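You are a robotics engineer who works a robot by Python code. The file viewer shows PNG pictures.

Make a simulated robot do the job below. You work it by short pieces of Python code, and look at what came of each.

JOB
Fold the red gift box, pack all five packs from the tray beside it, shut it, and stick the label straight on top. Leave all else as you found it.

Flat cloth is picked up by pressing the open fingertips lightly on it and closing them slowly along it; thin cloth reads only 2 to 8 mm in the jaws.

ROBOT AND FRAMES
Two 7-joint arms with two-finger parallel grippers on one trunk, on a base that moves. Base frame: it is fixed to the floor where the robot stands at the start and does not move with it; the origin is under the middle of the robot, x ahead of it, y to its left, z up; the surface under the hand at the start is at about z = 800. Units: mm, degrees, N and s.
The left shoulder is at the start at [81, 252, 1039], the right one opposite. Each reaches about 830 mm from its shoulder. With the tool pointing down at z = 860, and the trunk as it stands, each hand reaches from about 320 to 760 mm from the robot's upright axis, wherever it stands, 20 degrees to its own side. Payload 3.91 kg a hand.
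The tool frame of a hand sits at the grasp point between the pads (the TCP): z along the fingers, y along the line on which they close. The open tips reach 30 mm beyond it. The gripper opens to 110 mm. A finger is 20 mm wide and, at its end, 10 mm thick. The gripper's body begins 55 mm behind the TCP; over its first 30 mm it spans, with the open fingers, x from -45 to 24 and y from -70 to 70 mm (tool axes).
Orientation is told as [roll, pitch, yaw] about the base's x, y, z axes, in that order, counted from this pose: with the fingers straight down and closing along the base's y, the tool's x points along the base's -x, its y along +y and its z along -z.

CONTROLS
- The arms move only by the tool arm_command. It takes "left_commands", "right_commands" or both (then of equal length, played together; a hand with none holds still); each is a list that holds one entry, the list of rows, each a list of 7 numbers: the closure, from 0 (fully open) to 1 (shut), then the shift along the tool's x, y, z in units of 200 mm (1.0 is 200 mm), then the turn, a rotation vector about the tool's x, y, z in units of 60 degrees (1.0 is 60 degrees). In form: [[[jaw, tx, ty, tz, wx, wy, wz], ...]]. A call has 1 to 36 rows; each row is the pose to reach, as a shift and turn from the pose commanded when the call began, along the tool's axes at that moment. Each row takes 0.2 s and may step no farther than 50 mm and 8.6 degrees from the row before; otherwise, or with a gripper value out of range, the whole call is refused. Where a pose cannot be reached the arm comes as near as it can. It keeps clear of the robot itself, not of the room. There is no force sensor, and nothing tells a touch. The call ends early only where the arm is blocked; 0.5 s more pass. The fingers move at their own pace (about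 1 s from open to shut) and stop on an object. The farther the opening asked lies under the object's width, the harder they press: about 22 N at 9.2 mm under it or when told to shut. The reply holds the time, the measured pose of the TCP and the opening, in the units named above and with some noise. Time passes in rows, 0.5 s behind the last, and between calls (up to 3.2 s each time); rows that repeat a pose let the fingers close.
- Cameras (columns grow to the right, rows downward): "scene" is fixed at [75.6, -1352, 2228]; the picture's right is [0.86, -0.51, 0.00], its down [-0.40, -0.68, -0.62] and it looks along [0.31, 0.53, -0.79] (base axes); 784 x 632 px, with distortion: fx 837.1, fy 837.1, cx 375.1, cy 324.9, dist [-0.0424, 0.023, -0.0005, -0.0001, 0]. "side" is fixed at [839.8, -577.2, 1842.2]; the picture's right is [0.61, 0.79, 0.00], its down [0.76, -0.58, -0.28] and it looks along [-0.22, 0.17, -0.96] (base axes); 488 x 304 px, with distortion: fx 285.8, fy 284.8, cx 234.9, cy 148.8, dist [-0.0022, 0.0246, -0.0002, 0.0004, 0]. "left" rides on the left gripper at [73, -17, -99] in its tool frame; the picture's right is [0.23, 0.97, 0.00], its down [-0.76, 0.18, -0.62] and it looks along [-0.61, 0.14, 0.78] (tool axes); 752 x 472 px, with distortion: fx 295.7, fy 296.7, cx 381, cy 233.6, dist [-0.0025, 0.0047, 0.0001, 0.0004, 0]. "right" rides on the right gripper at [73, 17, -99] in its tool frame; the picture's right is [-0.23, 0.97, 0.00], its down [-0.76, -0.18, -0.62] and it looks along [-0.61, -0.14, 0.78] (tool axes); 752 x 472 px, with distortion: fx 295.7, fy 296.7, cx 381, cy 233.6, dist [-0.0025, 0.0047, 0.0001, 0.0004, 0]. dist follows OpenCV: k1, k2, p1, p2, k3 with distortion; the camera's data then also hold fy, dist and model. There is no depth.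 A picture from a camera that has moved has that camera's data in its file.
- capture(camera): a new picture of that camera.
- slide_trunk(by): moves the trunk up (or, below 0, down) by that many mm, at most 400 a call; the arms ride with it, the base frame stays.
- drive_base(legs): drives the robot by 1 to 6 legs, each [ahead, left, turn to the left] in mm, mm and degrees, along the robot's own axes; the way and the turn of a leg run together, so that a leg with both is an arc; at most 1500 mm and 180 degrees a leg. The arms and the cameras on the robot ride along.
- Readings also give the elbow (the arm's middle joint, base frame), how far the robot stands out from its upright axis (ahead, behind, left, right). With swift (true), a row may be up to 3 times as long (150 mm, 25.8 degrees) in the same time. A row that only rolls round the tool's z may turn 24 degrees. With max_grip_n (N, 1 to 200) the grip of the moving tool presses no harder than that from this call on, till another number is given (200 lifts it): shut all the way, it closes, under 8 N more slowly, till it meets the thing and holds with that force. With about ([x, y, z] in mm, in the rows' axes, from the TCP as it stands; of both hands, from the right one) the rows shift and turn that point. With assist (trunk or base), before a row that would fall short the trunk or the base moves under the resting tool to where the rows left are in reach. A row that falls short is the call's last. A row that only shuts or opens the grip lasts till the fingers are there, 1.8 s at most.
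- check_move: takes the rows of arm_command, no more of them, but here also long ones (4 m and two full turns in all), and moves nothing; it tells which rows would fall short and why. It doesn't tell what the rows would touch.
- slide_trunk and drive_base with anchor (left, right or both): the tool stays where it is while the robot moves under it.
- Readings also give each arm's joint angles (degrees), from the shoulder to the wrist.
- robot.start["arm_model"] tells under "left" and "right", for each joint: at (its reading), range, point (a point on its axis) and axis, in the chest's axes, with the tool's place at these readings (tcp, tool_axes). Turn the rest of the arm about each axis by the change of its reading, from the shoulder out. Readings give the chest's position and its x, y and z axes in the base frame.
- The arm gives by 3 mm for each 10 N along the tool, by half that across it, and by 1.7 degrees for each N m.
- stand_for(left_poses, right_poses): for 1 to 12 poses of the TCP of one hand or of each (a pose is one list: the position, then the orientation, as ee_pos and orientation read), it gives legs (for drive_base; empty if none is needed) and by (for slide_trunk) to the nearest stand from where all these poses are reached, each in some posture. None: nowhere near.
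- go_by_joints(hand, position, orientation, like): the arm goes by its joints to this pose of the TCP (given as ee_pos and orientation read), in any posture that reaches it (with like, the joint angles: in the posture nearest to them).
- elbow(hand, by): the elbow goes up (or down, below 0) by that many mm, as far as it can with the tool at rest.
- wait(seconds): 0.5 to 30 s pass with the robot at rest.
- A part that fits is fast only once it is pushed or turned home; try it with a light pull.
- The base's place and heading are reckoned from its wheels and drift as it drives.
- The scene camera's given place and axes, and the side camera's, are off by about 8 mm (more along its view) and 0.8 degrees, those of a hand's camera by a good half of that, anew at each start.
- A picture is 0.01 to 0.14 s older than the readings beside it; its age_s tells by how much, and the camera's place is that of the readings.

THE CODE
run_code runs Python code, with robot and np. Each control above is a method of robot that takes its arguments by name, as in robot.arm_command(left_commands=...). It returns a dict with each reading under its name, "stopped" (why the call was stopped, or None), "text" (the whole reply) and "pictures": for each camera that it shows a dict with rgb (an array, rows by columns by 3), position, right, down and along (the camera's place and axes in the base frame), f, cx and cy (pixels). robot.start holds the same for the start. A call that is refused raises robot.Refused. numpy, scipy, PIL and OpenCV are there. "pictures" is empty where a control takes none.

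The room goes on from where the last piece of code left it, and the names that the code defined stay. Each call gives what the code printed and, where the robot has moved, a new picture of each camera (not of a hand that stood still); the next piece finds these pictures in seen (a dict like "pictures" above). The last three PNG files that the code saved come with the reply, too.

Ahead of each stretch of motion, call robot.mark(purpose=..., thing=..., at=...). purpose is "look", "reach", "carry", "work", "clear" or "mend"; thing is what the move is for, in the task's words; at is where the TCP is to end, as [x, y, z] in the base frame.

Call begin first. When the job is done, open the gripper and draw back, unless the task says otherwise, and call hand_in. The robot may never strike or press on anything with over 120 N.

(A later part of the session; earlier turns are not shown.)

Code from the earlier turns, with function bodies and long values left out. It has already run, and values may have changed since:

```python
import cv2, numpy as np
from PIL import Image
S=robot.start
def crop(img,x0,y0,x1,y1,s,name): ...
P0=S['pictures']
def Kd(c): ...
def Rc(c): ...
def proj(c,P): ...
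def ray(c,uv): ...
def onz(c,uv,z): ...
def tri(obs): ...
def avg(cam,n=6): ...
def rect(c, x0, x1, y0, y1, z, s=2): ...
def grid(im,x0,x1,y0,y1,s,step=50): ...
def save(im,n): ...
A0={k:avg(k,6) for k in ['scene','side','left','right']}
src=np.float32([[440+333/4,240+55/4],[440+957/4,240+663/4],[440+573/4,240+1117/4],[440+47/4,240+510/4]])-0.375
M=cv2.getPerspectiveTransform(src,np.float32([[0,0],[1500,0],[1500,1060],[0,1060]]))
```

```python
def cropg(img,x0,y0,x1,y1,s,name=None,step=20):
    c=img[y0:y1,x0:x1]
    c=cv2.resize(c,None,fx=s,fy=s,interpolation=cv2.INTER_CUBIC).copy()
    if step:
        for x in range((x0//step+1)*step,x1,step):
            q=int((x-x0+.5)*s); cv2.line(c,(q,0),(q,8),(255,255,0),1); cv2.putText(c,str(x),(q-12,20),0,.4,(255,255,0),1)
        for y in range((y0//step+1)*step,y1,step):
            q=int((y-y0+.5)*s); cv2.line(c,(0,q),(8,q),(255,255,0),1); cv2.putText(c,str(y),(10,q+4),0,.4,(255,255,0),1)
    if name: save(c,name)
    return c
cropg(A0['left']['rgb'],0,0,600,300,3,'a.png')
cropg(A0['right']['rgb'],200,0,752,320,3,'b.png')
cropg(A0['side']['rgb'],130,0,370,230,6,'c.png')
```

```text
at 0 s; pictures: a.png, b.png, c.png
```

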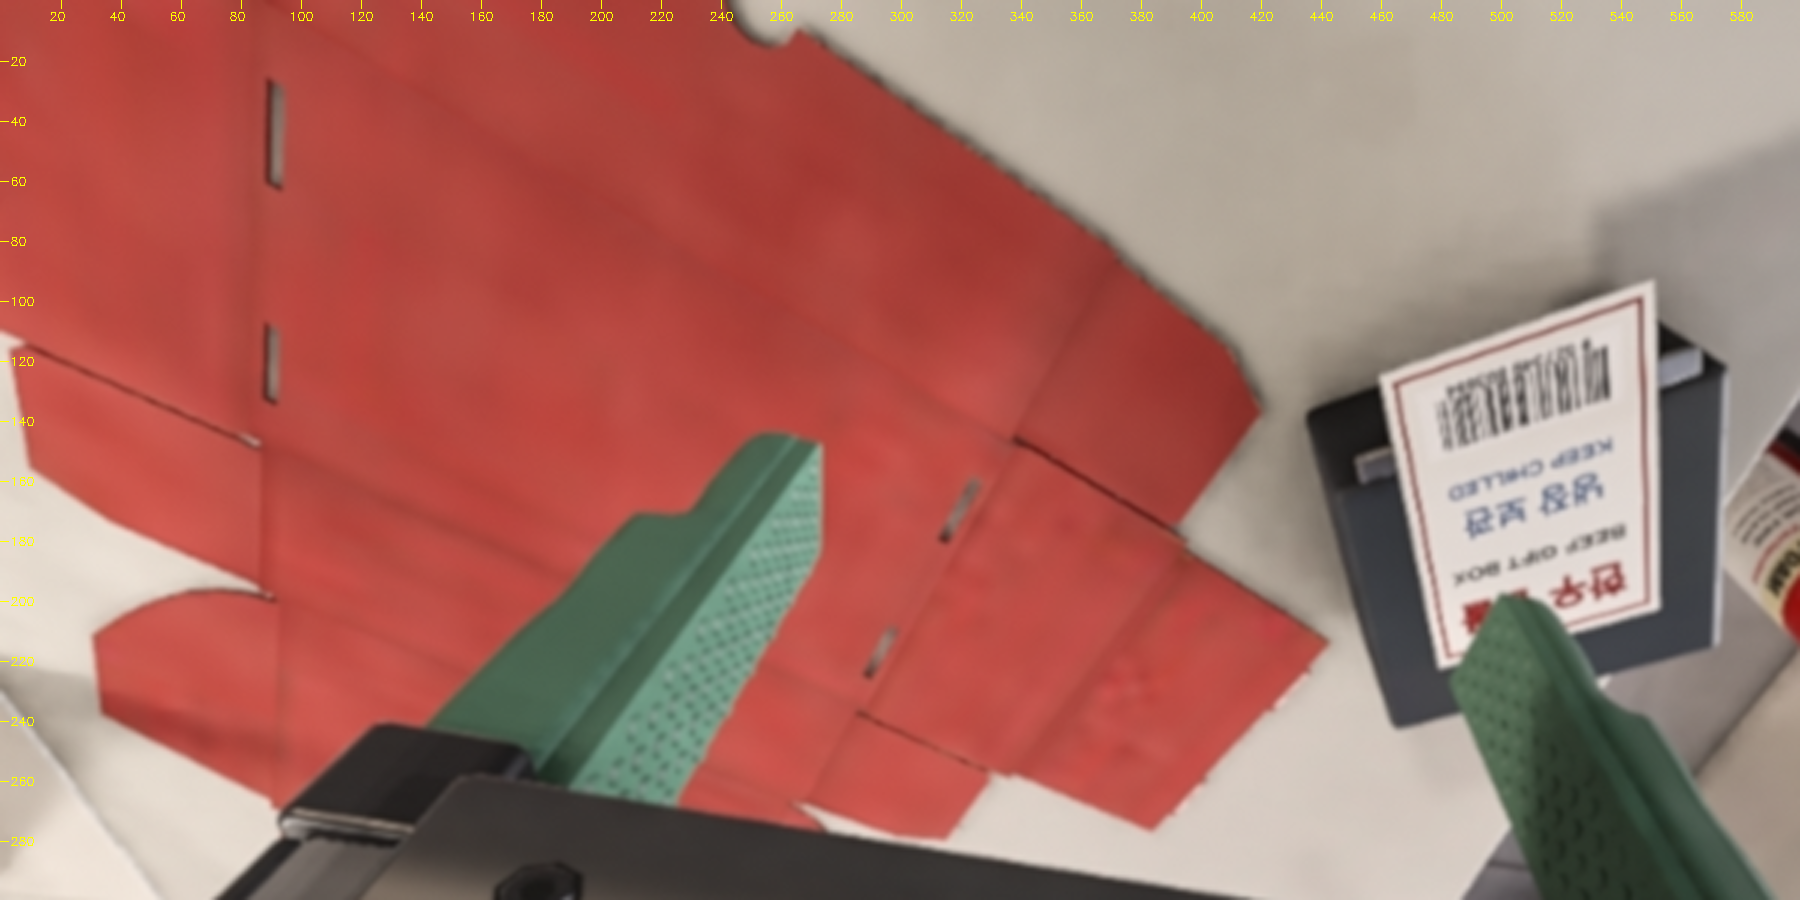

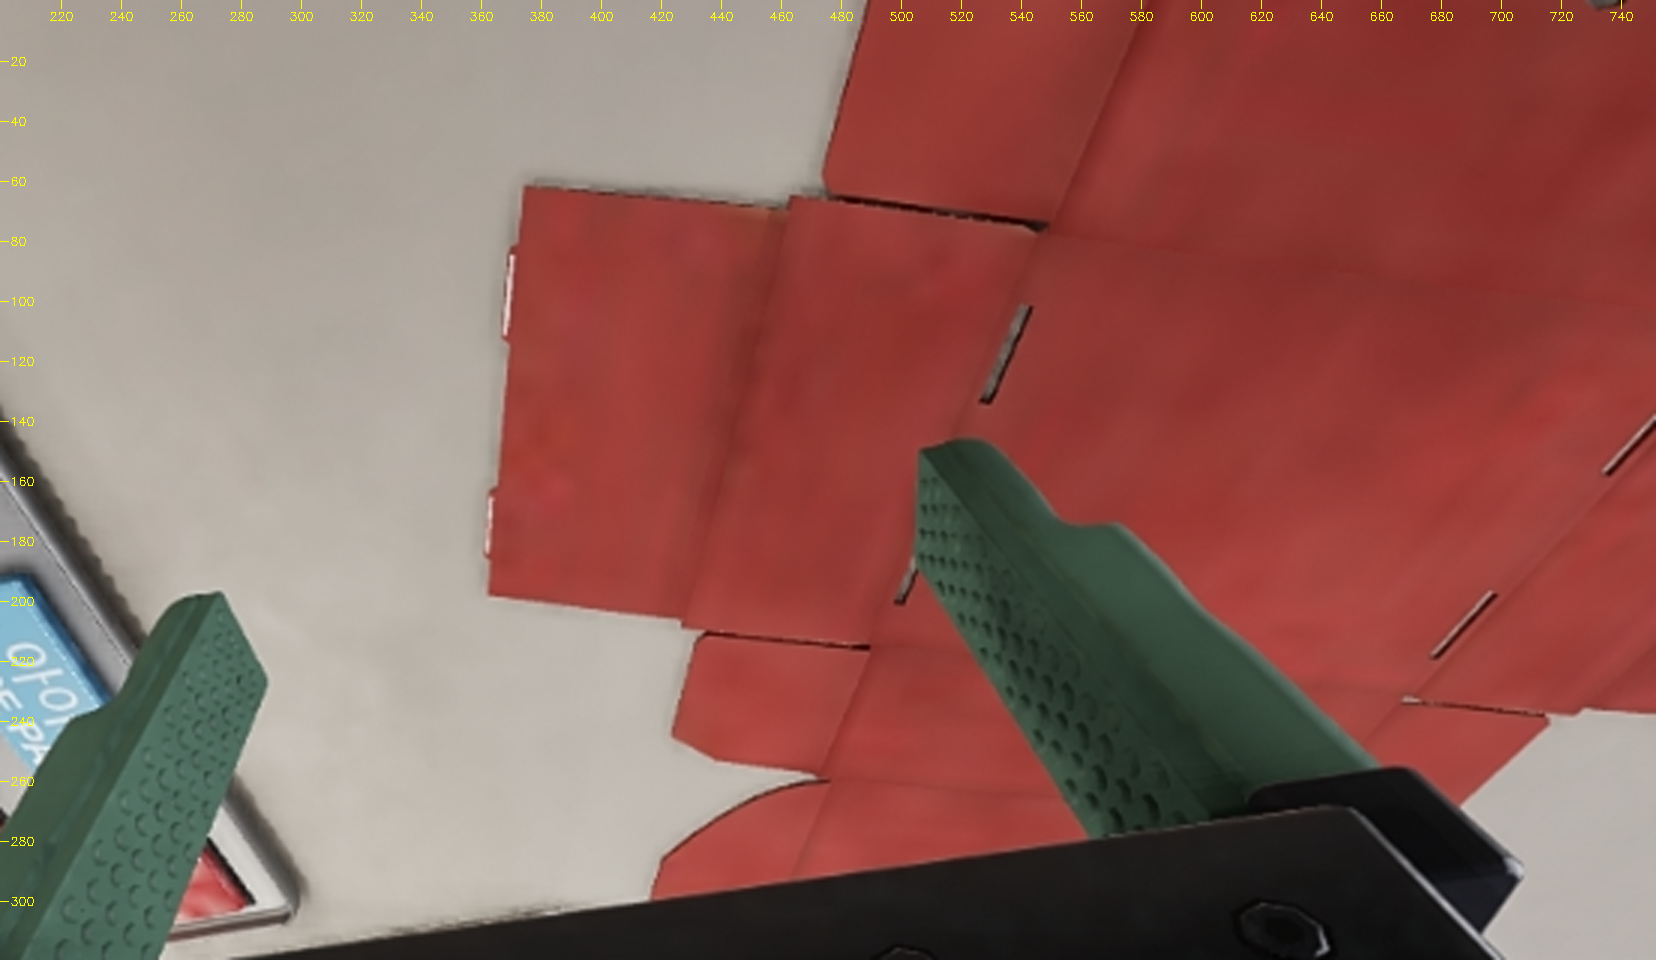

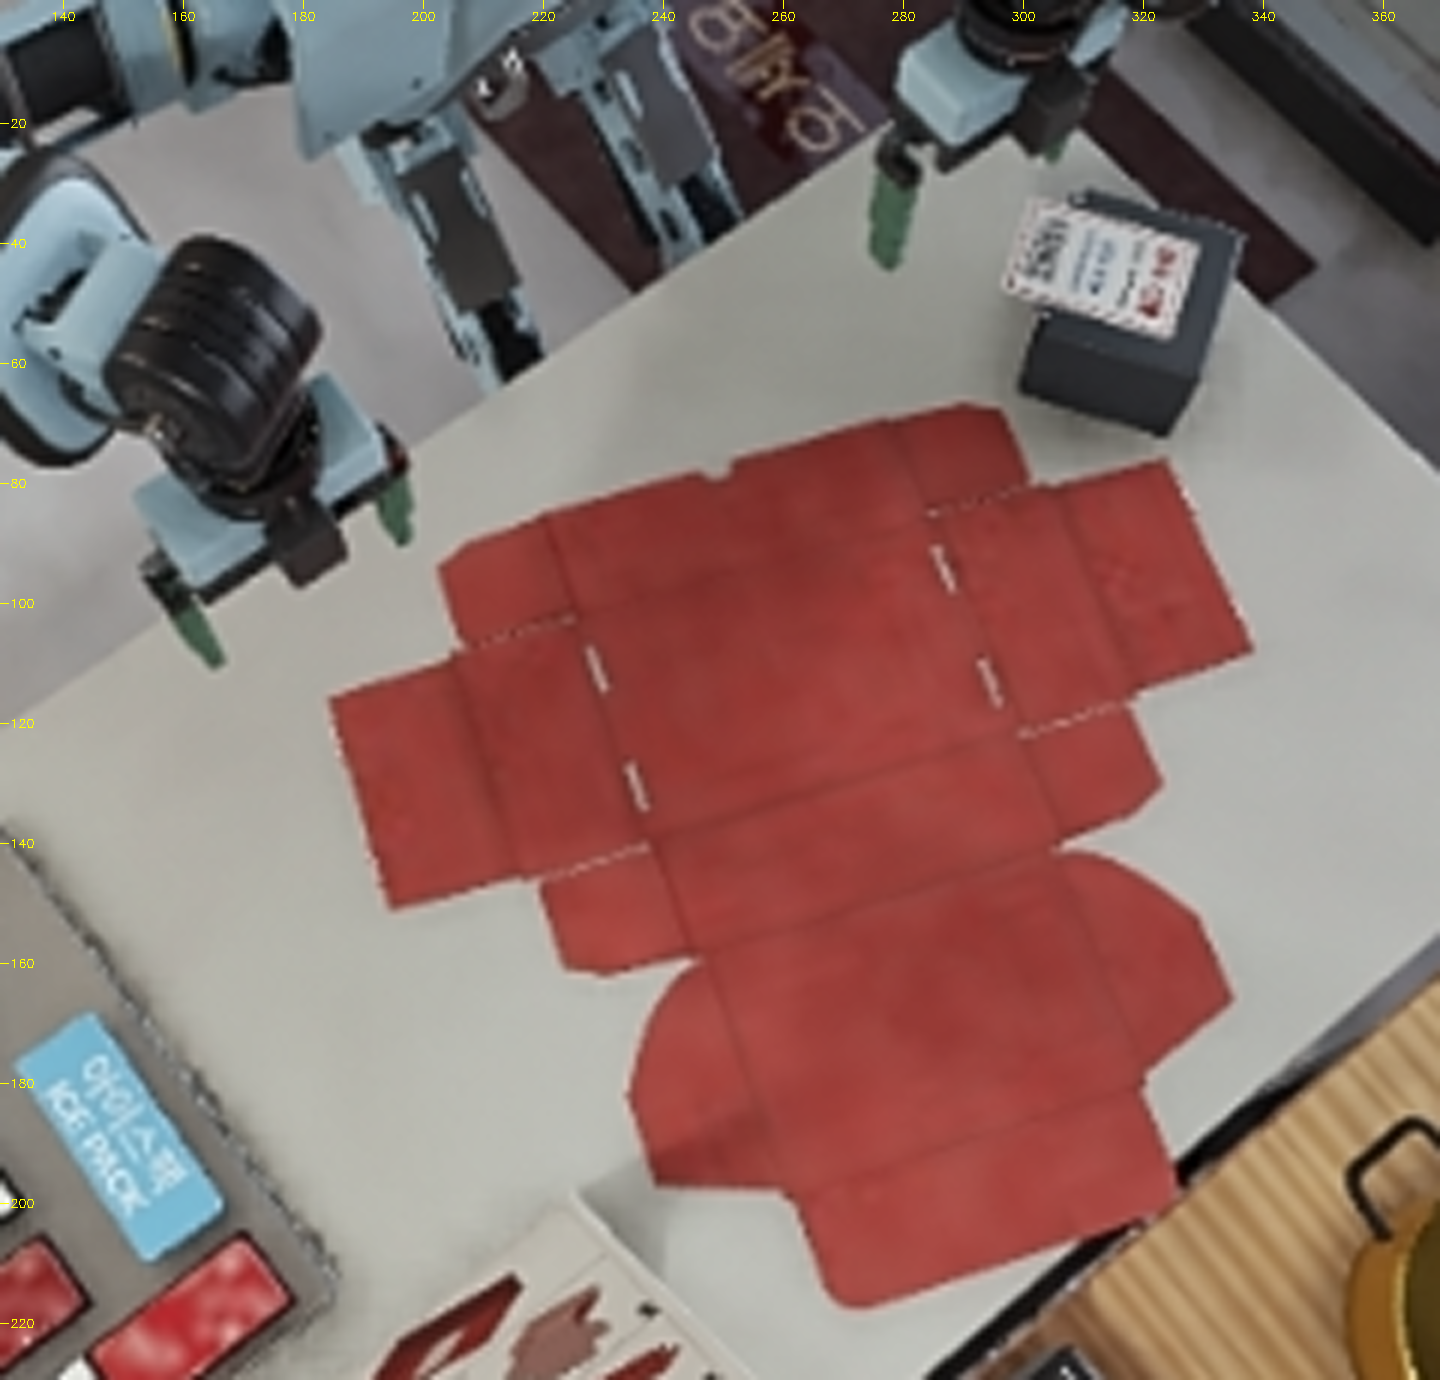

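```python
from scipy.optimize import least_squares
from scipy.spatial.transform import Rotation as Rot
def un(p,x0,y0,s): return (x0+(p[0]+.5)/s-.5,y0+(p[1]+.5)/s-.5)
F={'left':((0,0,3),dict(sRF=(276,134),sRB=(272,364),sLF=(960,512),sLB=(881,653),iLF=(1330,641),iLB=(1153,831),eLF1=(1262,411),eLF2=(1230,346),eLB1=(946,839),eRB1=(30,467),eRB2=(108,520),fR1=(93,635),fR2=(101,714),nL=(799,30),kLF=(1015,439),kLB=(858,712),kRB=(260,445),labA=(1379,375),labB=(1654,280),labC=(1660,609),labD=(1439,669))),
'right':((200,0,3),dict(iRF=(525,185),iRB=(489,595),sRF=(1006,355),sLB=(1464,626),eRB1=(671,735),eRB2=(716,760),fR1=(662,859),kRF=(1047,225),kRB=(870,647),kLB=(1403,699))),
'side':((130,0,6),dict(iRF=(329,698),iRB=(390,910),iLF=(1166,459),iLB=(1253,651),sRF=(598,669),sRB=(638,785),sLF=(945,569),sLB=(991,683),eRF1=(438,567),eRF2=(466,545),eLF1=(1002,409),eLF2=(965,403),eLB1=(1163,785),eLB2=(1128,817),eRB1=(565,968),eRB2=(605,975),fR1=(628,1096),fR2=(655,1185),fL1=(1198,914),fL2=(1233,998),nL=(733,460),kRF=(577,618),kLF=(927,514),kLB=(1020,735),kRB=(648,847),labA=(1003,292),labB=(1034,197),labC=(1203,238),labD=(1174,338),tRR=(218,665),tRL=(404,545),tLR=(888,268))),
'scene':((170,170,4),dict(iLF=(361,190),iLB=(602,159),iRF=(476,983),iRB=(767,937),sLB=(590,366),sRB=(653,686),eLF1=(259,313),eLF2=(244,345),eRF2=(298,820),eRF1=(326,859),eLB1=(737,248),eLB2=(764,272),eRB1=(865,772),eRB2=(877,735),fL1=(884,241),fL2=(975,230),fR1=(1025,728),fR2=(1122,712),kLB=(655,351),kRB=(729,680),labA=(165,238),labB=(59,198),labC=(165,80),labD=(268,115),tRR=(545,827),tLR=(218,203)))}
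OBS={k:{n:un(p,*v[0]) for n,p in v[1].items()} for k,v in F.items()}
def adj(c,d):
    c=dict(c); R=Rc(c)
    c['position']=c['position']+d[:3]@R
    R2=Rot.from_rotvec(np.radians(d[3:])).as_matrix()@R
    c['right'],c['down'],c['along']=R2
    return c
R0=np.diag([-1.,1,-1])
def Rtool(o): return Rot.from_euler('xyz',o,degrees=True).as_matrix()@R0
def tp(S,h,v): return np.array(S[h+'_ee_pos'])+Rtool(S[h+'_orientation'])@np.array(v,float)
known={'tRR':tp(S,'right',[0,-59,30]),'tRL':tp(S,'right',[0,59,30]),'tLR':tp(S,'left',[0,-59,30])}
names=sorted({n for o in OBS.values() for n in o if n not in known and sum(n in oo for oo in OBS.values())>=2})
cams=['left','right','side','scene']
X0=np.array([tri([(A0[k],OBS[k][n]) for k in cams if n in OBS[k]])[0] for n in names])
sig={'left':[3,3,3,.4,.4,.4],'right':[3,3,3,.4,.4,.4],'side':[8,8,12,.8,.8,.8],'scene':[8,8,12,.8,.8,.8]}
def res(x):
    r=[];X=dict(zip(names,x[25:].reshape(-1,3)));X.update(known)
    for i,k in enumerate(cams):
        d=x[6*i:6*i+6];c=adj(A0[k],d);r+=list(d/sig[k])
        for n,uv in OBS[k].items():
            if n in X: r+=list((proj(c,X[n])-uv)/(1.2 if n in known else .5))
    for n in names:
        if n[0]=='s': r.append((X[n][2]-x[24])/.3)
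    r.append((x[24]-802)/5)
    return np.array(r)
sol=least_squares(res,np.r_[np.zeros(24),802,X0.ravel()],loss='soft_l1')
x=sol.x; np.set_printoptions(precision=2,suppress=True)
print(sol.cost,x[24]);CAL={}
for i,k in enumerate(cams): CAL[k]=x[6*i:6*i+6];print(k,CAL[k])
XP=dict(zip(names,x[25:].reshape(-1,3)))
for n in names: print(n,XP[n])
for h in ['left','right']:
    c=A0[h]; 
    print(h,[proj(adj(c,CAL[h]),tp(S,h,v)) for v in [[10,-55,30],[-10,-55,30],[10,55,30],[-10,55,30]]])
```

```text
20.054698141444934 805.5729122358941
left [-2.36  4.72 -0.83 -0.05  0.34  0.07]
right [-0.47 -1.05 -1.07  0.1   0.12  0.19]
side [ 0.39 -8.56  3.38 -0.11 -0.21  0.2 ]
scene [ 3.75 -4.21 -8.46 -0.84  0.81 -0.49]
eLB1 [743.18 -68.6  804.54]
eLB2 [ 744.32 -101.6   811.32]
eLF1 [471.89  28.43 807.94]
eLF2 [452.19   9.97 806.65]
eRB1 [ 607.86 -447.18  804.81]
eRB2 [ 627.21 -428.45  805.14]
eRF1 [ 337.92 -351.17  807.19]
eRF2 [ 335.36 -325.01  811.81]
fL1 [ 821.26 -110.8   806.33]
fL2 [ 874.51 -129.35  804.03]
fR1 [ 696.05 -464.71  803.68]
fR2 [ 747.82 -483.13  804.58]
iLB [709.35  41.81 805.64]
iLF [568.14  92.2  806.14]
iRB [ 512.14 -510.97  806.29]
iRF [ 370.46 -460.26  807.11]
kLB [ 660.79 -118.99  804.99]
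kLF [504.62 -62.48 807.23]
kRB [ 576.83 -355.26  804.33]
kRF [ 420.61 -298.2   802.05]
labA [430.5   43.98 878.28]
labB [389.05 107.4  879.18]
labC [483.75 170.49 879.23]
labD [524.22 105.4  881.21]
nL [ 392.44 -143.52  807.56]
sLB [ 621.71 -109.3   805.6 ]
sLF [541.71 -80.55 805.58]
sRB [ 539.74 -337.56  805.56]
sRF [ 458.96 -308.91  805.56]
left [array([274.66, 142.87]), array([274.3 , 181.01]), array([495.83, 190.92]), array([479.04, 221.94])]
right [array([272.27, 195.63]), array([288.71, 226.37]), array([496.65, 148.8 ]), array([496.11, 186.83])]
at 0 s; pictures: none, as the robot has not moved
```

```python
tipobs={'left':[((1,-1),un((822,444),0,0,3)),((-1,-1),un((823,548),0,0,3)),((1,1),un((1500,594),0,0,3)),((-1,1),un((1449,680),0,0,3))],
'right':[((1,-1),un((219,591),200,0,3)),((-1,-1),un((268,683),200,0,3)),((1,1),un((919,450),200,0,3)),((-1,1),un((917,565),200,0,3))]}
def res2(x):
    r=list(res(x[:-3])); hw,yy,zz=x[-3:]
    for i,h in enumerate(['left','right']):
        c=adj(A0[h],x[6*i:6*i+6])
        for (sx,sy),uv in tipobs[h]: r+=list((proj(c,tp(S,h,[sx*hw,sy*yy,zz]))-uv)/.8)
    r+=[(hw-10)/1,(yy-55)/1,(zz-30)/1.5]
    return np.array(r)
sol=least_squares(res2,np.r_[x,10,55,30],loss='soft_l1'); x2=sol.x
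print(sol.cost,x2[24],x2[-3:])
for i,k in enumerate(cams): CAL[k]=x2[6*i:6*i+6];print(k,CAL[k])
XP=dict(zip(names,x2[25:-3].reshape(-1,3)))
C=np.mean([XP[n] for n in ['sLB','sLF','sRB','sRF']],0)
dv=XP['sLB']+XP['sLF']-XP['sRB']-XP['sRF']; yaw=np.degrees(np.arctan2(-dv[0],dv[1]))
print(C,yaw)
def Rz(a): return Rot.from_euler('z',a,degrees=True).as_matrix()
def Rx(a): return Rot.from_euler('x',a,degrees=True).as_matrix()
def Ry(a): return Rot.from_euler('y',a,degrees=True).as_matrix()
for n in names: print(n,(XP[n]-C)@Rz(yaw))
def rectb(c,C,yaw,u0,u1,v0,v1,w=0,s=2,g=20):
    us=np.arange(u1,u0,-1/s); vs=np.arange(v1,v0,-1/s)
    U,V=np.meshgrid(us,vs,indexing='ij')
    P=np.stack([U,V,np.full_like(U,w)],-1)@Rz(yaw).T+C
    uv=proj(c,P).astype(np.float32)
    im=cv2.remap(c['rgb'],uv[...,0],uv[...,1],cv2.INTER_CUBIC)
    return grid(im,u0,u1,v0,v1,s,g) if g else im
for k,n in zip(['left','right','side'],'abc'):
    save(rectb(adj(A0[k],CAL[k]),C,yaw,-180,410 if k=='side' else 300,-310,310,0,2.5,50),n+'.png')
```

```text
25.689356826673325 804.7043331347165 [ 9.69 56.27 29.2 ]
left [-3.44  3.   -1.46 -0.07  0.25  0.28]
right [-3.06 -1.55  0.23  0.21 -0.08  0.38]
side [ 1.49 -9.09  2.56 -0.03 -0.11  0.38]
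scene [  5.94  -5.79 -10.65  -0.76   0.86  -0.29]
[ 539.92 -210.46  804.71] -19.58846621294092
eLB1 [143.27 201.18  -1.23]
eLB2 [155.53 170.44   5.69]
eLF1 [-145.21  200.58    1.89]
eLF2 [-157.51  176.48    0.65]
eRB1 [ 144.06 -201.29   -0.39]
eRB2 [ 155.94 -177.09   -0.08]
eRF1 [-142.77 -202.33    1.77]
eRF2 [-154.04 -178.55    6.34]
fL1 [231.12 187.82   0.77]
fL2 [287.57 188.38  -1.46]
fR1 [ 233.02 -187.84   -1.45]
fR2 [ 288.1  -187.66   -0.57]
iLB [ 74.   293.76  -0.35]
iLF [-76.12 293.4   -0.04]
iRB [  75.51 -293.76    1.16]
iRF [ -74.84 -294.2     2.28]
kLB [ 82.66 125.74  -0.61]
kLF [-83.54 125.97   1.41]
kRB [  83.73 -125.33   -1.05]
kRF [ -82.53 -124.75   -3.71]
labA [-189.52  201.28   72.3 ]
labB [-250.17  247.11   72.94]
labC [-182.27  338.74   72.99]
labD [-122.01  291.03   75.13]
nL [-161.76   11.55    1.94]
sLB [ 42.56 121.56   0.01]
sLF [-42.56 121.52   0.  ]
sRB [  42.86 -121.28    0.02]
sRF [ -42.86 -121.8    -0.03]
at 0 s; pictures: a.png, b.png, c.png
```

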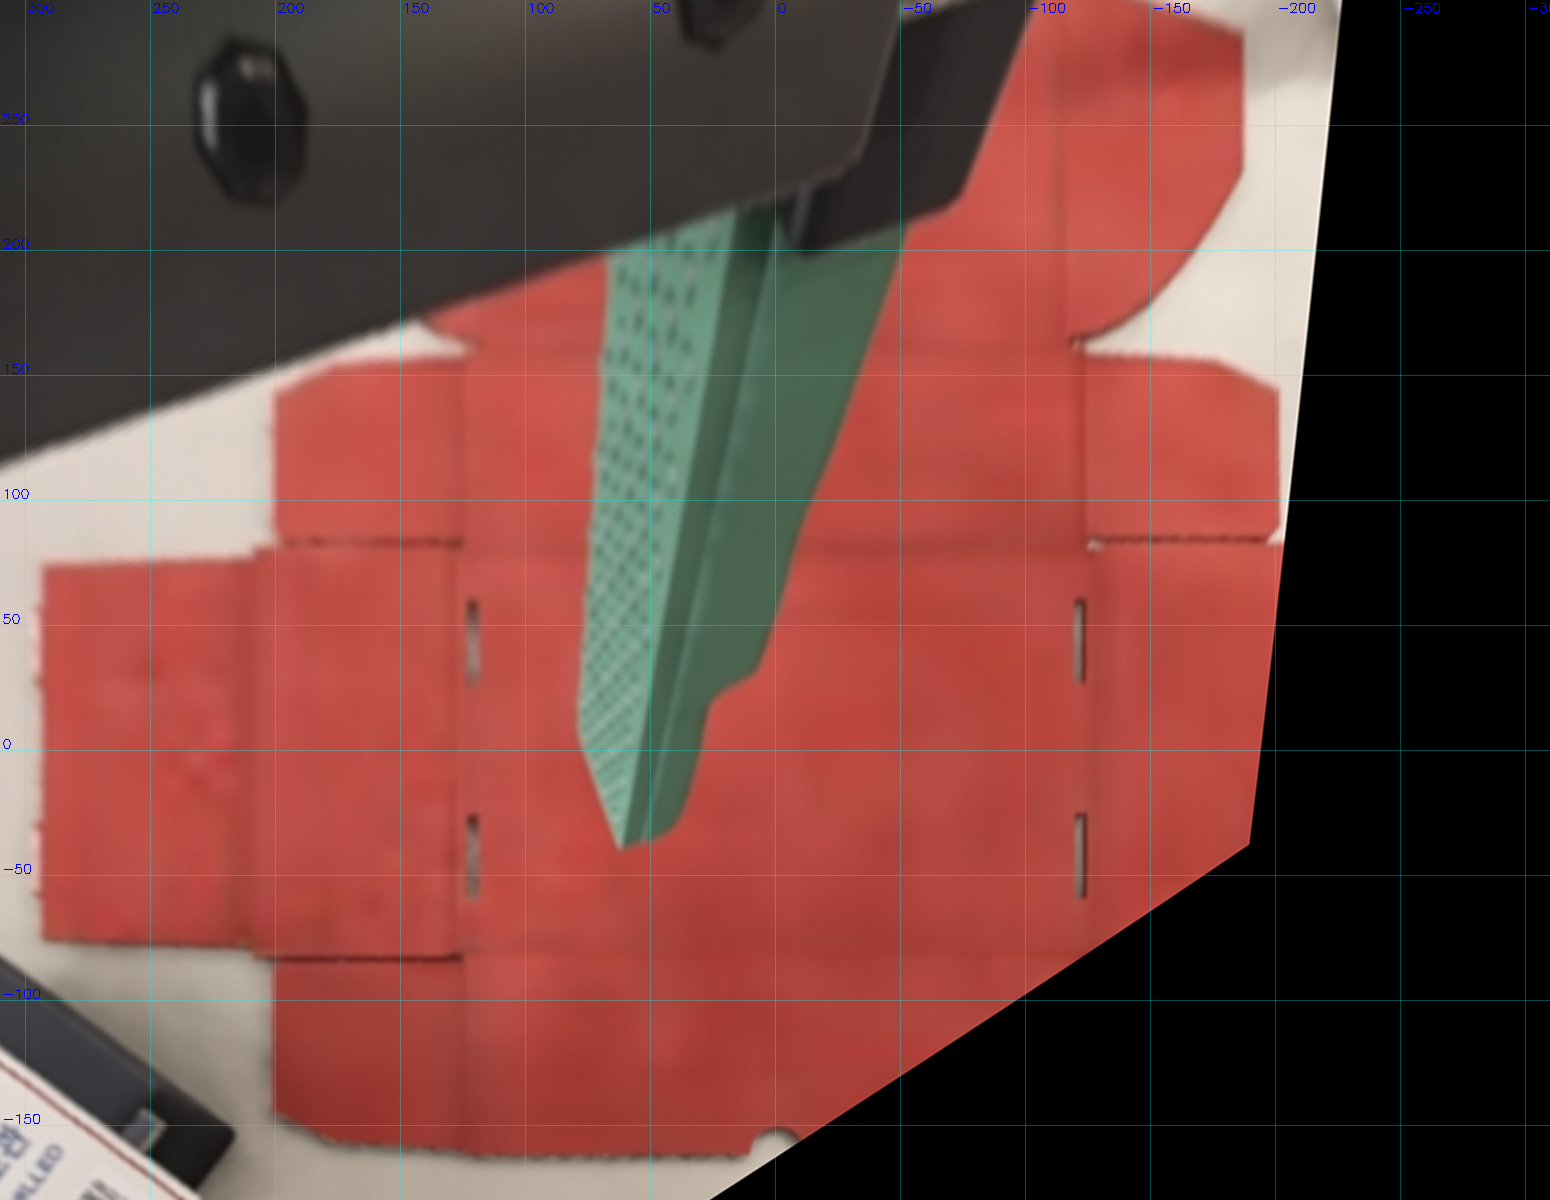

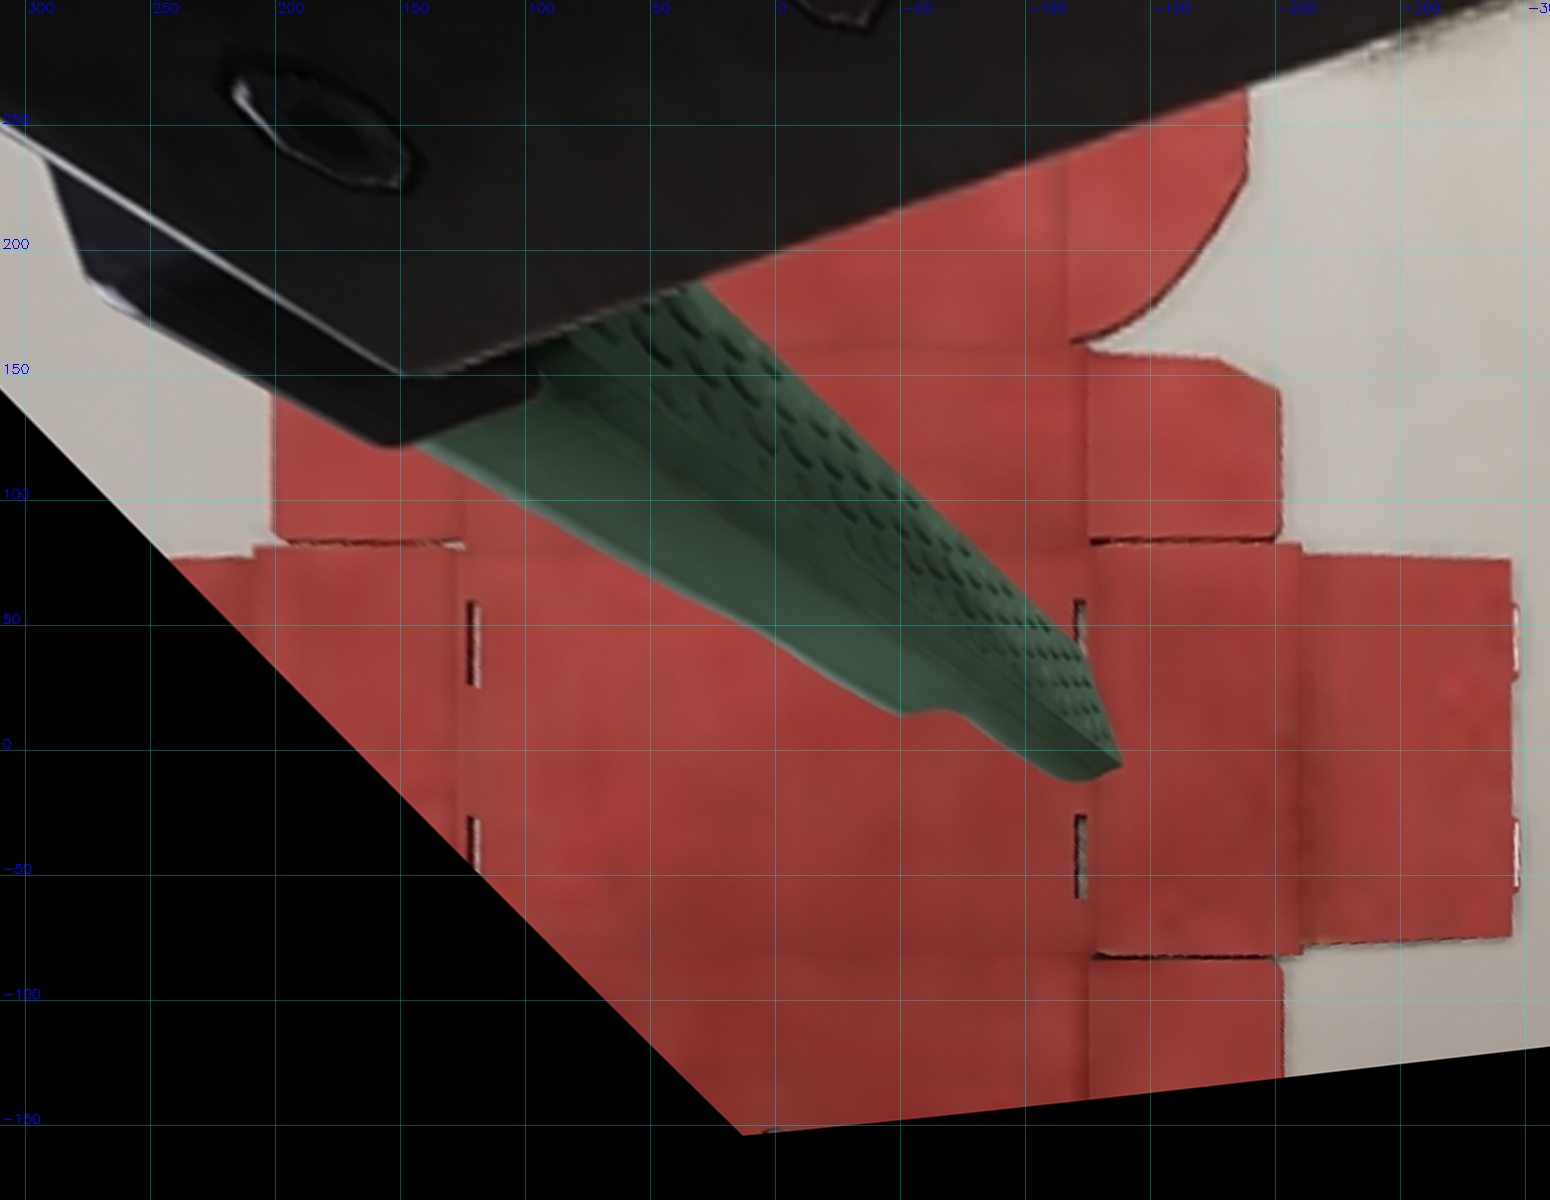

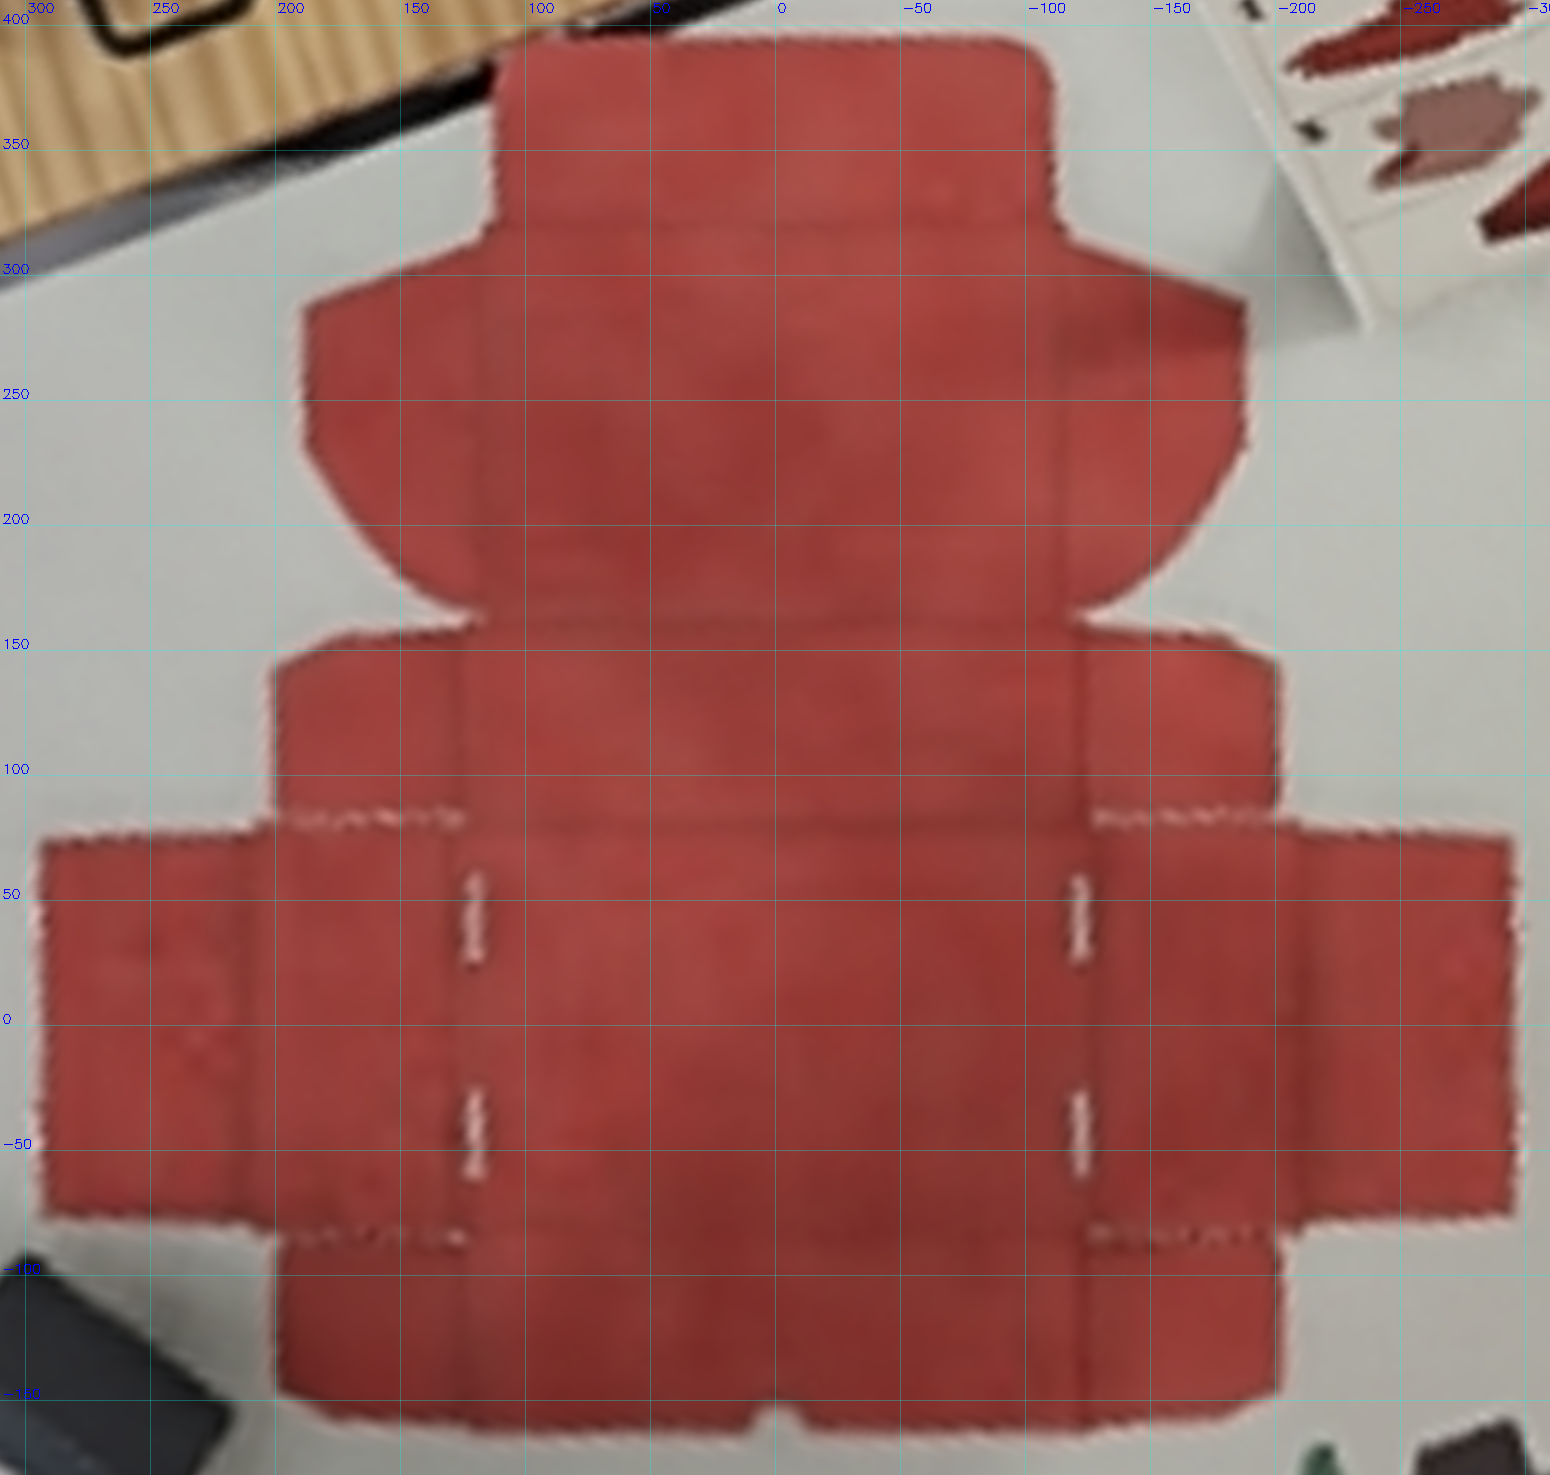

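```python
AM=S['arm_model']
def fk(h,q,allp=False):
    m=AM[h];R=np.eye(3);t=np.zeros(3);pts=[];axs=[]
    for i in range(7):
        a=np.array(m['axis'][i]);a=a/np.linalg.norm(a);p=np.array(m['point'][i])
        pts.append(R@p+t);axs.append(R@a)
        Ri=Rot.from_rotvec(a*np.radians(q[i]-m['at'][i])).as_matrix()
        t=t+R@(p-Ri@p);R=R@Ri
    P=R@np.array(m['tcp'])+t;Rt=R@np.array(m['tool_axes']).T
    return (P,Rt,np.array(pts),np.array(axs)) if allp else (P,Rt)
def chest(St): return np.array(St['chest position']),np.array(St['chest axes']).T
cp,cR=chest(S)
for h in ['left','right']:
    P,Rt,pts,_=fk(h,S[h+'_joint angles'],True);print(cp+cR@P,S[h+'_ee_pos'],cp+cR@pts[3],S[h+'_elbow'],cp+cR@pts[5])
def ik(h,P,R,ch,q0,w=0.02):
    cp,cR=ch;Pc=cR.T@(P-cp);Rt=cR.T@R
    rg=np.array(AM[h]['range']);q=np.clip(np.array(q0,float),rg[:,0]+.5,rg[:,1]-.5)
    mid=rg.mean(1);half=(rg[:,1]-rg[:,0])/2
    for it in range(80):
        p,r,pts,axs=fk(h,q,True)
        e=np.r_[Pc-p,200*Rot.from_matrix(Rt@r.T).as_rotvec()]
        J=np.r_[np.cross(axs,p-pts).T,200*axs.T]*np.pi/180
        z=(q-mid)/half; Wm=np.diag(1/(1+30*z**12))
        Ji=Wm@J.T@np.linalg.inv(J@Wm@J.T+0.05*np.eye(6))
        g=-z**7*4
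        dq=Ji@e+(np.eye(7)-Ji@J)@g*(it<60)
        dq*=min(1,15/np.abs(dq).max())
        q=np.clip(q+dq,rg[:,0],rg[:,1])
        if it>12 and np.abs(dq).max()<.05: break
    p,r,pts,axs=fk(h,q,True)
    err=np.linalg.norm(np.r_[Pc-p,200*Rot.from_matrix(Rt@r.T).as_rotvec()])
    return q,err,np.minimum(q-rg[:,0],rg[:,1]-q).min(),cp+cR@pts[3]
BOX={'C':C.copy(),'yaw':yaw}
def W(p): return BOX['C']+Rz(BOX['yaw'])@np.array(p,float)
def B(P): return (np.array(P,float)-BOX['C'])@Rz(BOX['yaw'])
def ori(spin=0,back=0,left=0):
    # spin about own axis; then hand body leans toward robot by 'back', and to the left by 'left' (box frame)
    return Rz(BOX['yaw'])@Rx(-left)@Ry(-back)@Rz(spin)@R0
def stand_ch(x,y,hd,dz=0):
    return np.array([x,y,0])+Rz(hd)@(cp-np.array([-4.4,-.2,0]))+[0,0,dz],Rz(hd)@cR
keys=[('left',[-172,30,30],ori()),('left',[-50,30,80],ori()),('left',[115,215,30],ori(0,0,0)),('left',[115,215,30],ori(90,0,0)),('left',[115,215,30],ori(-90,0,0)),('left',[0,305,30],ori(0,0,0)),('left',[0,100,60],ori(0,0,0)),('left',[0,50,30],ori(90,0,30)),('left',[0,50,30],ori(-90,0,30)),('left',[0,-40,30],ori(-90,0,30)),('left',[40,120,50],ori(0,45,0))]
keys+=[('right',[p[0],-p[1],p[2]],Rz(yaw)@np.diag([1,-1,1])@Rz(-yaw)@R@np.diag([1,-1,1])) for _,p,R in keys]
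for st in [(55,-37,-20,0),(70,-230,-5,0),(60,-170,-10,0),(60,-170,-10,80)]:
    ch=stand_ch(*st);print(st)
    for h,p,R in keys:
        q,e,mg,el=ik(h,W(p),R,ch,[40,60,0,90,90,-80,40])
        print('  ',h,p,round(e,1),round(mg),q.round(),el.round())
```

```text
[ 431.27  -23.6  1041.16] [432.0, -23.7, 1041.9] [ 409.76  252.95 1095.81] [408.5, 253.0, 1095.9] [ 431.21  -23.58 1231.15]
[ 400.33 -459.2  1025.93] [399.5, -459.5, 1025.5] [ 127.86 -571.65 1122.9 ] [129.5, -571.0, 1124.7] [ 399.91 -459.35 1215.97]
(55, -37, -20, 0)
   left [-172, 30, 30] 0.0 17 [127.  19. -96. 127.  90. -84. 109.] [ 553.  134. 1057.]
   left [-50, 30, 80] 0.0 29 [133.  19. -95. 104.  99. -86.  85.] [ 550.  139. 1091.]
   left [115, 215, 30] 0.0 28 [124.  32. -93.  75.  91. -87.  43.] [ 553.  212. 1038.]
   left [115, 215, 30] 0.0 27 [123.  32. -92.  75.  90. -88. 133.] [ 553.  212. 1036.]
   left [115, 215, 30] 0.0 28 [124.  32. -93.  75.  91. -87. -47.] [ 553.  212. 1038.]
   left [0, 305, 30] 0.0 27 [122.  58. -91. 106.  89. -88.  49.] [ 502.  352. 1034.]
   left [0, 100, 60] 0.0 29 [130.  28. -96. 101.  95. -86.  72.] [ 553.  191. 1071.]
   left [0, 50, 30] 0.3 20 [ 84.  22. -44. 104.  72. -95. 152.] [500. 184. 854.]
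   left [0, 50, 30] 0.0 34 [ 96.  31. -61. 104.  82. -81. -25.] [527. 216. 913.]
   left [0, -40, 30] 0.0 35 [ 99.  17. -65.  96.  77. -80. -19.] [529. 136. 913.]
   left [40, 120, 50] 0.0 22 [109.  36. -84. 122.  34. -90.  84.] [542. 238. 972.]
   right [-172, -30, 30] 0.0 17 [127.  18. -96. 127.  90. -84. 108.] [ 328. -486. 1057.]
   right [-50, -30, 80] 0.0 29 [133.  19. -95. 104.  99. -86.  84.] [ 323. -486. 1091.]
   right [115, -215, 30] 0.0 28 [124.  31. -93.  74.  91. -87.  42.] [ 281. -542. 1038.]
   right [115, -215, 30] 0.0 27 [123.  31. -92.  74.  90. -88. 132.] [ 281. -542. 1036.]
   right [115, -215, 30] 0.0 28 [124.  31. -93.  74.  91. -87. -48.] [ 281. -542. 1038.]
   right [0, -305, 30] 0.0 27 [123.  57. -91. 106.  89. -88.  48.] [ 154. -620. 1035.]
   right [0, -100, 60] 0.0 29 [130.  28. -96. 100.  95. -86.  71.] [ 293. -528. 1071.]
   right [0, -50, 30] 0.2 20 [ 85.  22. -45. 103.  72. -95. 151.] [ 257. -490.  857.]
   right [0, -50, 30] 0.0 34 [ 96.  30. -61. 103.  82. -81. -26.] [ 258. -531.  914.]
   right [0, 40, 30] 0.0 35 [ 99.  16. -65.  95.  77. -80. -20.] [ 310. -470.  914.]
   right [40, -120, 50] 0.0 22 [109.  35. -83. 122.  34. -90.  83.] [ 254. -557.  968.]
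(70, -230, -5, 0)
   left [-172, 30, 30] 3.6 0 [127.  38. -96. 144.  88. -85.  92.] [ 471.  171. 1051.]
   left [-50, 30, 80] 0.0 24 [134.  33. -95. 120.  98. -87.  72.] [ 481.  142. 1089.]
   left [115, 215, 30] 0.0 27 [124.  34. -93.  74.  91. -88.  25.] [ 482.  149. 1037.]
   left [115, 215, 30] 0.0 27 [123.  34. -92.  74.  90. -88. 115.] [ 482.  149. 1036.]
   left [115, 215, 30] 0.0 27 [124.  34. -92.  74.  91. -88. -65.] [ 482.  149. 1037.]
   left [0, 305, 30] 0.0 26 [122.  59. -90.  97.  89. -89.  23.] [ 397.  265. 1032.]
   left [0, 100, 60] 0.0 28 [131.  39. -96. 110.  95. -87.  56.] [ 469.  174. 1069.]
   left [0, 50, 30] 0.0 32 [ 97.  40. -62. 109.  94. -83. 138.] [440. 187. 928.]
   left [0, 50, 30] 0.0 32 [ 97.  40. -62. 109.  94. -83. -42.] [440. 187. 928.]
   left [0, -40, 30] 0.0 34 [ 98.  29. -66. 109.  87. -81. -31.] [468. 125. 918.]
   left [40, 120, 50] 0.0 15 [ 83.  44. -54. 129.  34. -85.  52.] [400. 211. 887.]
   right [-172, -30, 30] 0.0 20 [127.  -3. -95. 117.  91. -84. 134.] [ 466. -472. 1057.]
   right [-50, -30, 80] 0.0 30 [134.   7. -94. 104.  99. -85. 111.] [ 460. -529. 1095.]
   right [115, -215, 30] 0.0 29 [125.  39. -94. 103.  90. -86.  78.] [ 392. -699. 1044.]
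   right [115, -215, 30] 1.3 5 [ 107.   37.  -70.  103.   79. -102.  167.] [ 389. -690.  966.]
   right [115, -215, 30] 0.0 29 [125.  39. -94. 103.  90. -86. -12.] [ 392. -699. 1044.]
   right [0, -305, 30] 0.0 10 [123.  59. -92. 134.  88. -88.  89.] [ 303. -775. 1035.]
   right [0, -100, 60] 0.0 30 [131.  21. -95. 110.  96. -85. 103.] [ 443. -606. 1077.]
   right [0, -50, 30] 1.7 4 [  68.    2.  -34.  117.   44. -111.  166.] [ 340. -502.  777.]
   right [0, -50, 30] 0.0 27 [ 96.  25. -66. 117.  67. -81.   7.] [ 404. -627.  902.]
   right [0, 40, 30] 0.0 33 [ 99.  10. -69. 102.  64. -79.   8.] [ 435. -545.  909.]
   right [40, -120, 50] 0.1 18 [ 139.   14. -113.  126.   55.  -94.  130.] [ 447. -572. 1113.]
(60, -170, -10, 0)
   left [-172, 30, 30] 0.0 4 [127.  32. -96. 140.  88. -85.  99.] [ 508.  158. 1054.]
   left [-50, 30, 80] 0.0 28 [134.  29. -95. 116.  98. -86.  77.] [ 508.  143. 1090.]
   left [115, 215, 30] 0.0 28 [124.  34. -93.  75.  91. -87.  31.] [ 503.  173. 1038.]
   left [115, 215, 30] 0.0 27 [123.  34. -92.  75.  90. -88. 121.] [ 503.  173. 1036.]
   left [115, 215, 30] 0.0 27 [124.  34. -93.  75.  91. -88. -59.] [ 503.  173. 1038.]
   left [0, 305, 30] 0.0 26 [122.  60. -90. 101.  89. -89.  32.] [ 426.  297. 1032.]
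   left [0, 100, 60] 0.0 28 [131.  36. -96. 108.  95. -87.  62.] [ 498.  183. 1070.]
   left [0, 50, 30] 0.0 28 [ 94.  37. -58. 108.  89. -84. 144.] [467. 196. 912.]
   left [0, 50, 30] 0.0 33 [ 96.  38. -61. 108.  90. -82. -36.] [469. 200. 922.]
   left [0, -40, 30] 0.0 34 [ 98.  25. -65. 106.  84. -81. -26.] [491. 130. 914.]
   left [40, 120, 50] 0.0 16 [ 90.  43. -62. 128.  32. -87.  62.] [447. 228. 906.]
   right [-172, -30, 30] 0.0 23 [128.   4. -95. 121.  91. -84. 127.] [ 430. -482. 1059.]
   right [-50, -30, 80] 0.0 29 [134.  11. -94. 105.  99. -86. 103.] [ 417. -523. 1094.]
   right [115, -215, 30] 0.0 28 [125.  37. -94.  95.  91. -87.  67.] [ 347. -658. 1043.]
   right [115, -215, 30] 0.0 15 [119.  37. -86.  95.  86. -92. 157.] [ 346. -657. 1017.]
   right [115, -215, 30] 0.0 28 [125.  37. -94.  95.  91. -87. -23.] [ 347. -658. 1043.]
   right [0, -305, 30] 0.0 18 [122.  60. -91. 126.  88. -88.  76.] [ 241. -736. 1034.]
   right [0, -100, 60] 0.0 29 [131.  23. -95. 108.  95. -86.  93.] [ 392. -591. 1075.]
   right [0, -50, 30] 1.0 8 [  72.    8.  -35.  113.   53. -107.  163.] [ 318. -502.  795.]
   right [0, -50, 30] 0.0 31 [ 95.  27. -64. 113.  72. -80.  -3.] [ 352. -605.  902.]
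   right [0, 40, 30] 0.0 35 [ 98.  12. -68. 100.  68. -79.  -1.] [ 392. -527.  908.]
   right [40, -120, 50] 0.0 18 [ 134.   22. -110.  126.   48.  -92.  118.] [ 394. -584. 1086.]
(60, -170, -10, 80)
   left [-172, 30, 30] 0.0 7 [ 113.   32. -101.  137.   72.  -85.   98.] [ 502.  160. 1059.]
   left [-50, 30, 80] 0.0 28 [122.  29. -96. 116.  86. -85.  78.] [ 512.  142. 1105.]
   left [115, 215, 30] 0.0 29 [110.  33. -82.  72.  79. -86.  30.] [ 498.  166. 1050.]
   left [115, 215, 30] 0.0 28 [109.  33. -81.  72.  78. -87. 119.] [ 497.  166. 1046.]
   left [115, 215, 30] 0.0 29 [110.  33. -83.  72.  79. -86. -60.] [ 498.  166. 1050.]
   left [0, 305, 30] 0.0 28 [101.  57. -76.  98.  78. -87.  30.] [ 422.  292. 1048.]
   left [0, 100, 60] 0.0 30 [117.  36. -93. 107.  83. -85.  62.] [ 498.  182. 1084.]
   left [0, 50, 30] 0.0 30 [ 79.  33. -52. 104.  77. -85. 136.] [434. 183. 927.]
   left [0, 50, 30] 0.0 34 [ 83.  35. -57. 104.  80. -81. -43.] [442. 192. 944.]
   left [0, -40, 30] 0.0 35 [ 86.  24. -63. 102.  74. -80. -33.] [460. 127. 935.]
   left [40, 120, 50] 0.0 20 [ 67.  36. -50. 124.  17. -83.  50.] [389. 210. 895.]
   right [-172, -30, 30] 0.0 25 [ 114.    4. -100.  119.   76.  -85.  126.] [ 425. -483. 1059.]
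   right [-50, -30, 80] 0.0 31 [122.  11. -96. 105.  87. -84. 104.] [ 422. -523. 1107.]
   right [115, -215, 30] 0.0 30 [110.  37. -87.  93.  79. -85.  66.] [ 343. -652. 1054.]
   right [115, -215, 30] 0.3 18 [ 97.  34. -68.  93.  68. -97. 152.] [ 333. -640.  999.]
   right [115, -215, 30] 0.0 30 [111.  37. -87.  93.  79. -85. -24.] [ 344. -652. 1055.]
   right [0, -305, 30] 0.0 21 [102.  59. -82. 123.  75. -87.  74.] [ 235. -730. 1048.]
   right [0, -100, 60] 0.0 30 [118.  23. -95. 107.  83. -85.  94.] [ 393. -590. 1087.]
   right [0, -50, 30] 0.3 14 [  61.    7.  -34.  110.   43. -101.  152.] [ 269. -485.  835.]
   right [0, -50, 30] 0.0 34 [ 81.  25. -61. 110.  61. -79. -11.] [ 318. -589.  919.]
   right [0, 40, 30] 0.0 34 [ 86.  11. -66.  97.  58. -77.  -8.] [ 361. -516.  928.]
   right [40, -120, 50] 0.0 20 [ 117.   23. -108.  122.   32.  -95.  115.] [ 392. -589. 1072.]
at 0 s; pictures: none, as the robot has not moved
```

```python
robot.mark(purpose="reach",thing="red gift box (stand square to the flat blank)",at=[400,-430,1025])
r=robot.slide_trunk(by=90,anchor='both')
print(r['text'])
```

```text
time: 2.1
left_ee_pos: [432.6, -23.0, 1040.7]
left_orientation: [0.0, -0.1, -0.1]
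left_width: 109.9
left_joint angles: [118.2, 7.8, -72.6, 97.0, 92.8, -107.3, 89.6]
left_elbow: [399.9, 268.4, 1134.7]
right_ee_pos: [401.7, -459.3, 1024.6]
right_orientation: [0.1, 0.1, -0.1]
right_width: 110.0
right_joint angles: [7.1, 100.3, 29.7, 113.1, 102.3, -94.2, 28.0]
right_elbow: [114.0, -576.4, 1184.5]
trunk travel left (down, up): [-390.0, 124.0]
robot x, y, heading: [-4.4, -0.2, -0.1]
stands out: [485.0, 295.0, 329.0, 648.0]
chest position: [48.4, 0.6, 1135.3]
chest axes: [[0.8853, 0.0, -0.4651], [0.0, 1.0, 0.0], [0.4651, 0.0, 0.8853]]
at 2 s; pictures: scene, side
```

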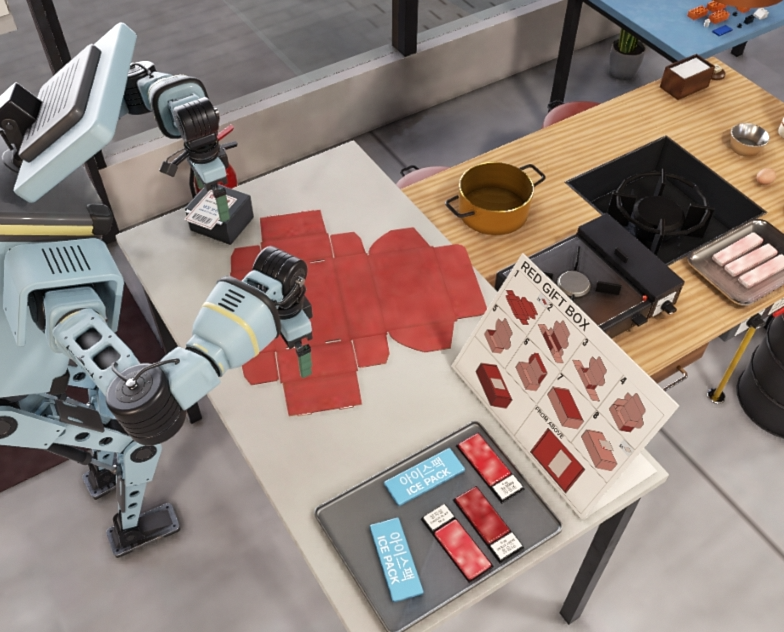

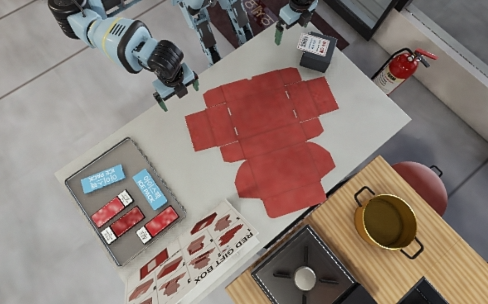

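```python
robot.mark(purpose="reach",thing="red gift box (stand square to the flat blank)",at=[468,-210,1040])
r=robot.drive_base(legs=[[68,-40,-19.5]])
print(r['text']); ST=r
```

```text
time: 3.4
left_ee_pos: [461.0, -221.2, 1040.3]
left_orientation: [0.2, 0.1, -19.3]
left_width: 109.9
left_joint angles: [118.3, 7.8, -72.6, 96.8, 92.8, -107.4, 89.6]
left_elbow: [525.4, 68.7, 1137.6]
right_ee_pos: [288.2, -621.1, 1025.3]
right_orientation: [0.2, 0.0, -19.4]
right_width: 110.0
right_joint angles: [7.2, 100.1, 29.7, 113.0, 102.3, -94.3, 27.9]
right_elbow: [-23.8, -635.6, 1185.9]
trunk travel left (down, up): [-390.0, 124.0]
robot x, y, heading: [61.3, -54.3, -19.2]
stands out: [487.0, 294.0, 327.0, 650.0]
chest position: [106.8, -71.7, 1135.2]
chest axes: [[0.8348, -0.2929, -0.4662], [0.3319, 0.9433, 0.0016], [0.4394, -0.156, 0.8847]]
at 3 s; pictures: scene, right, left, side
```

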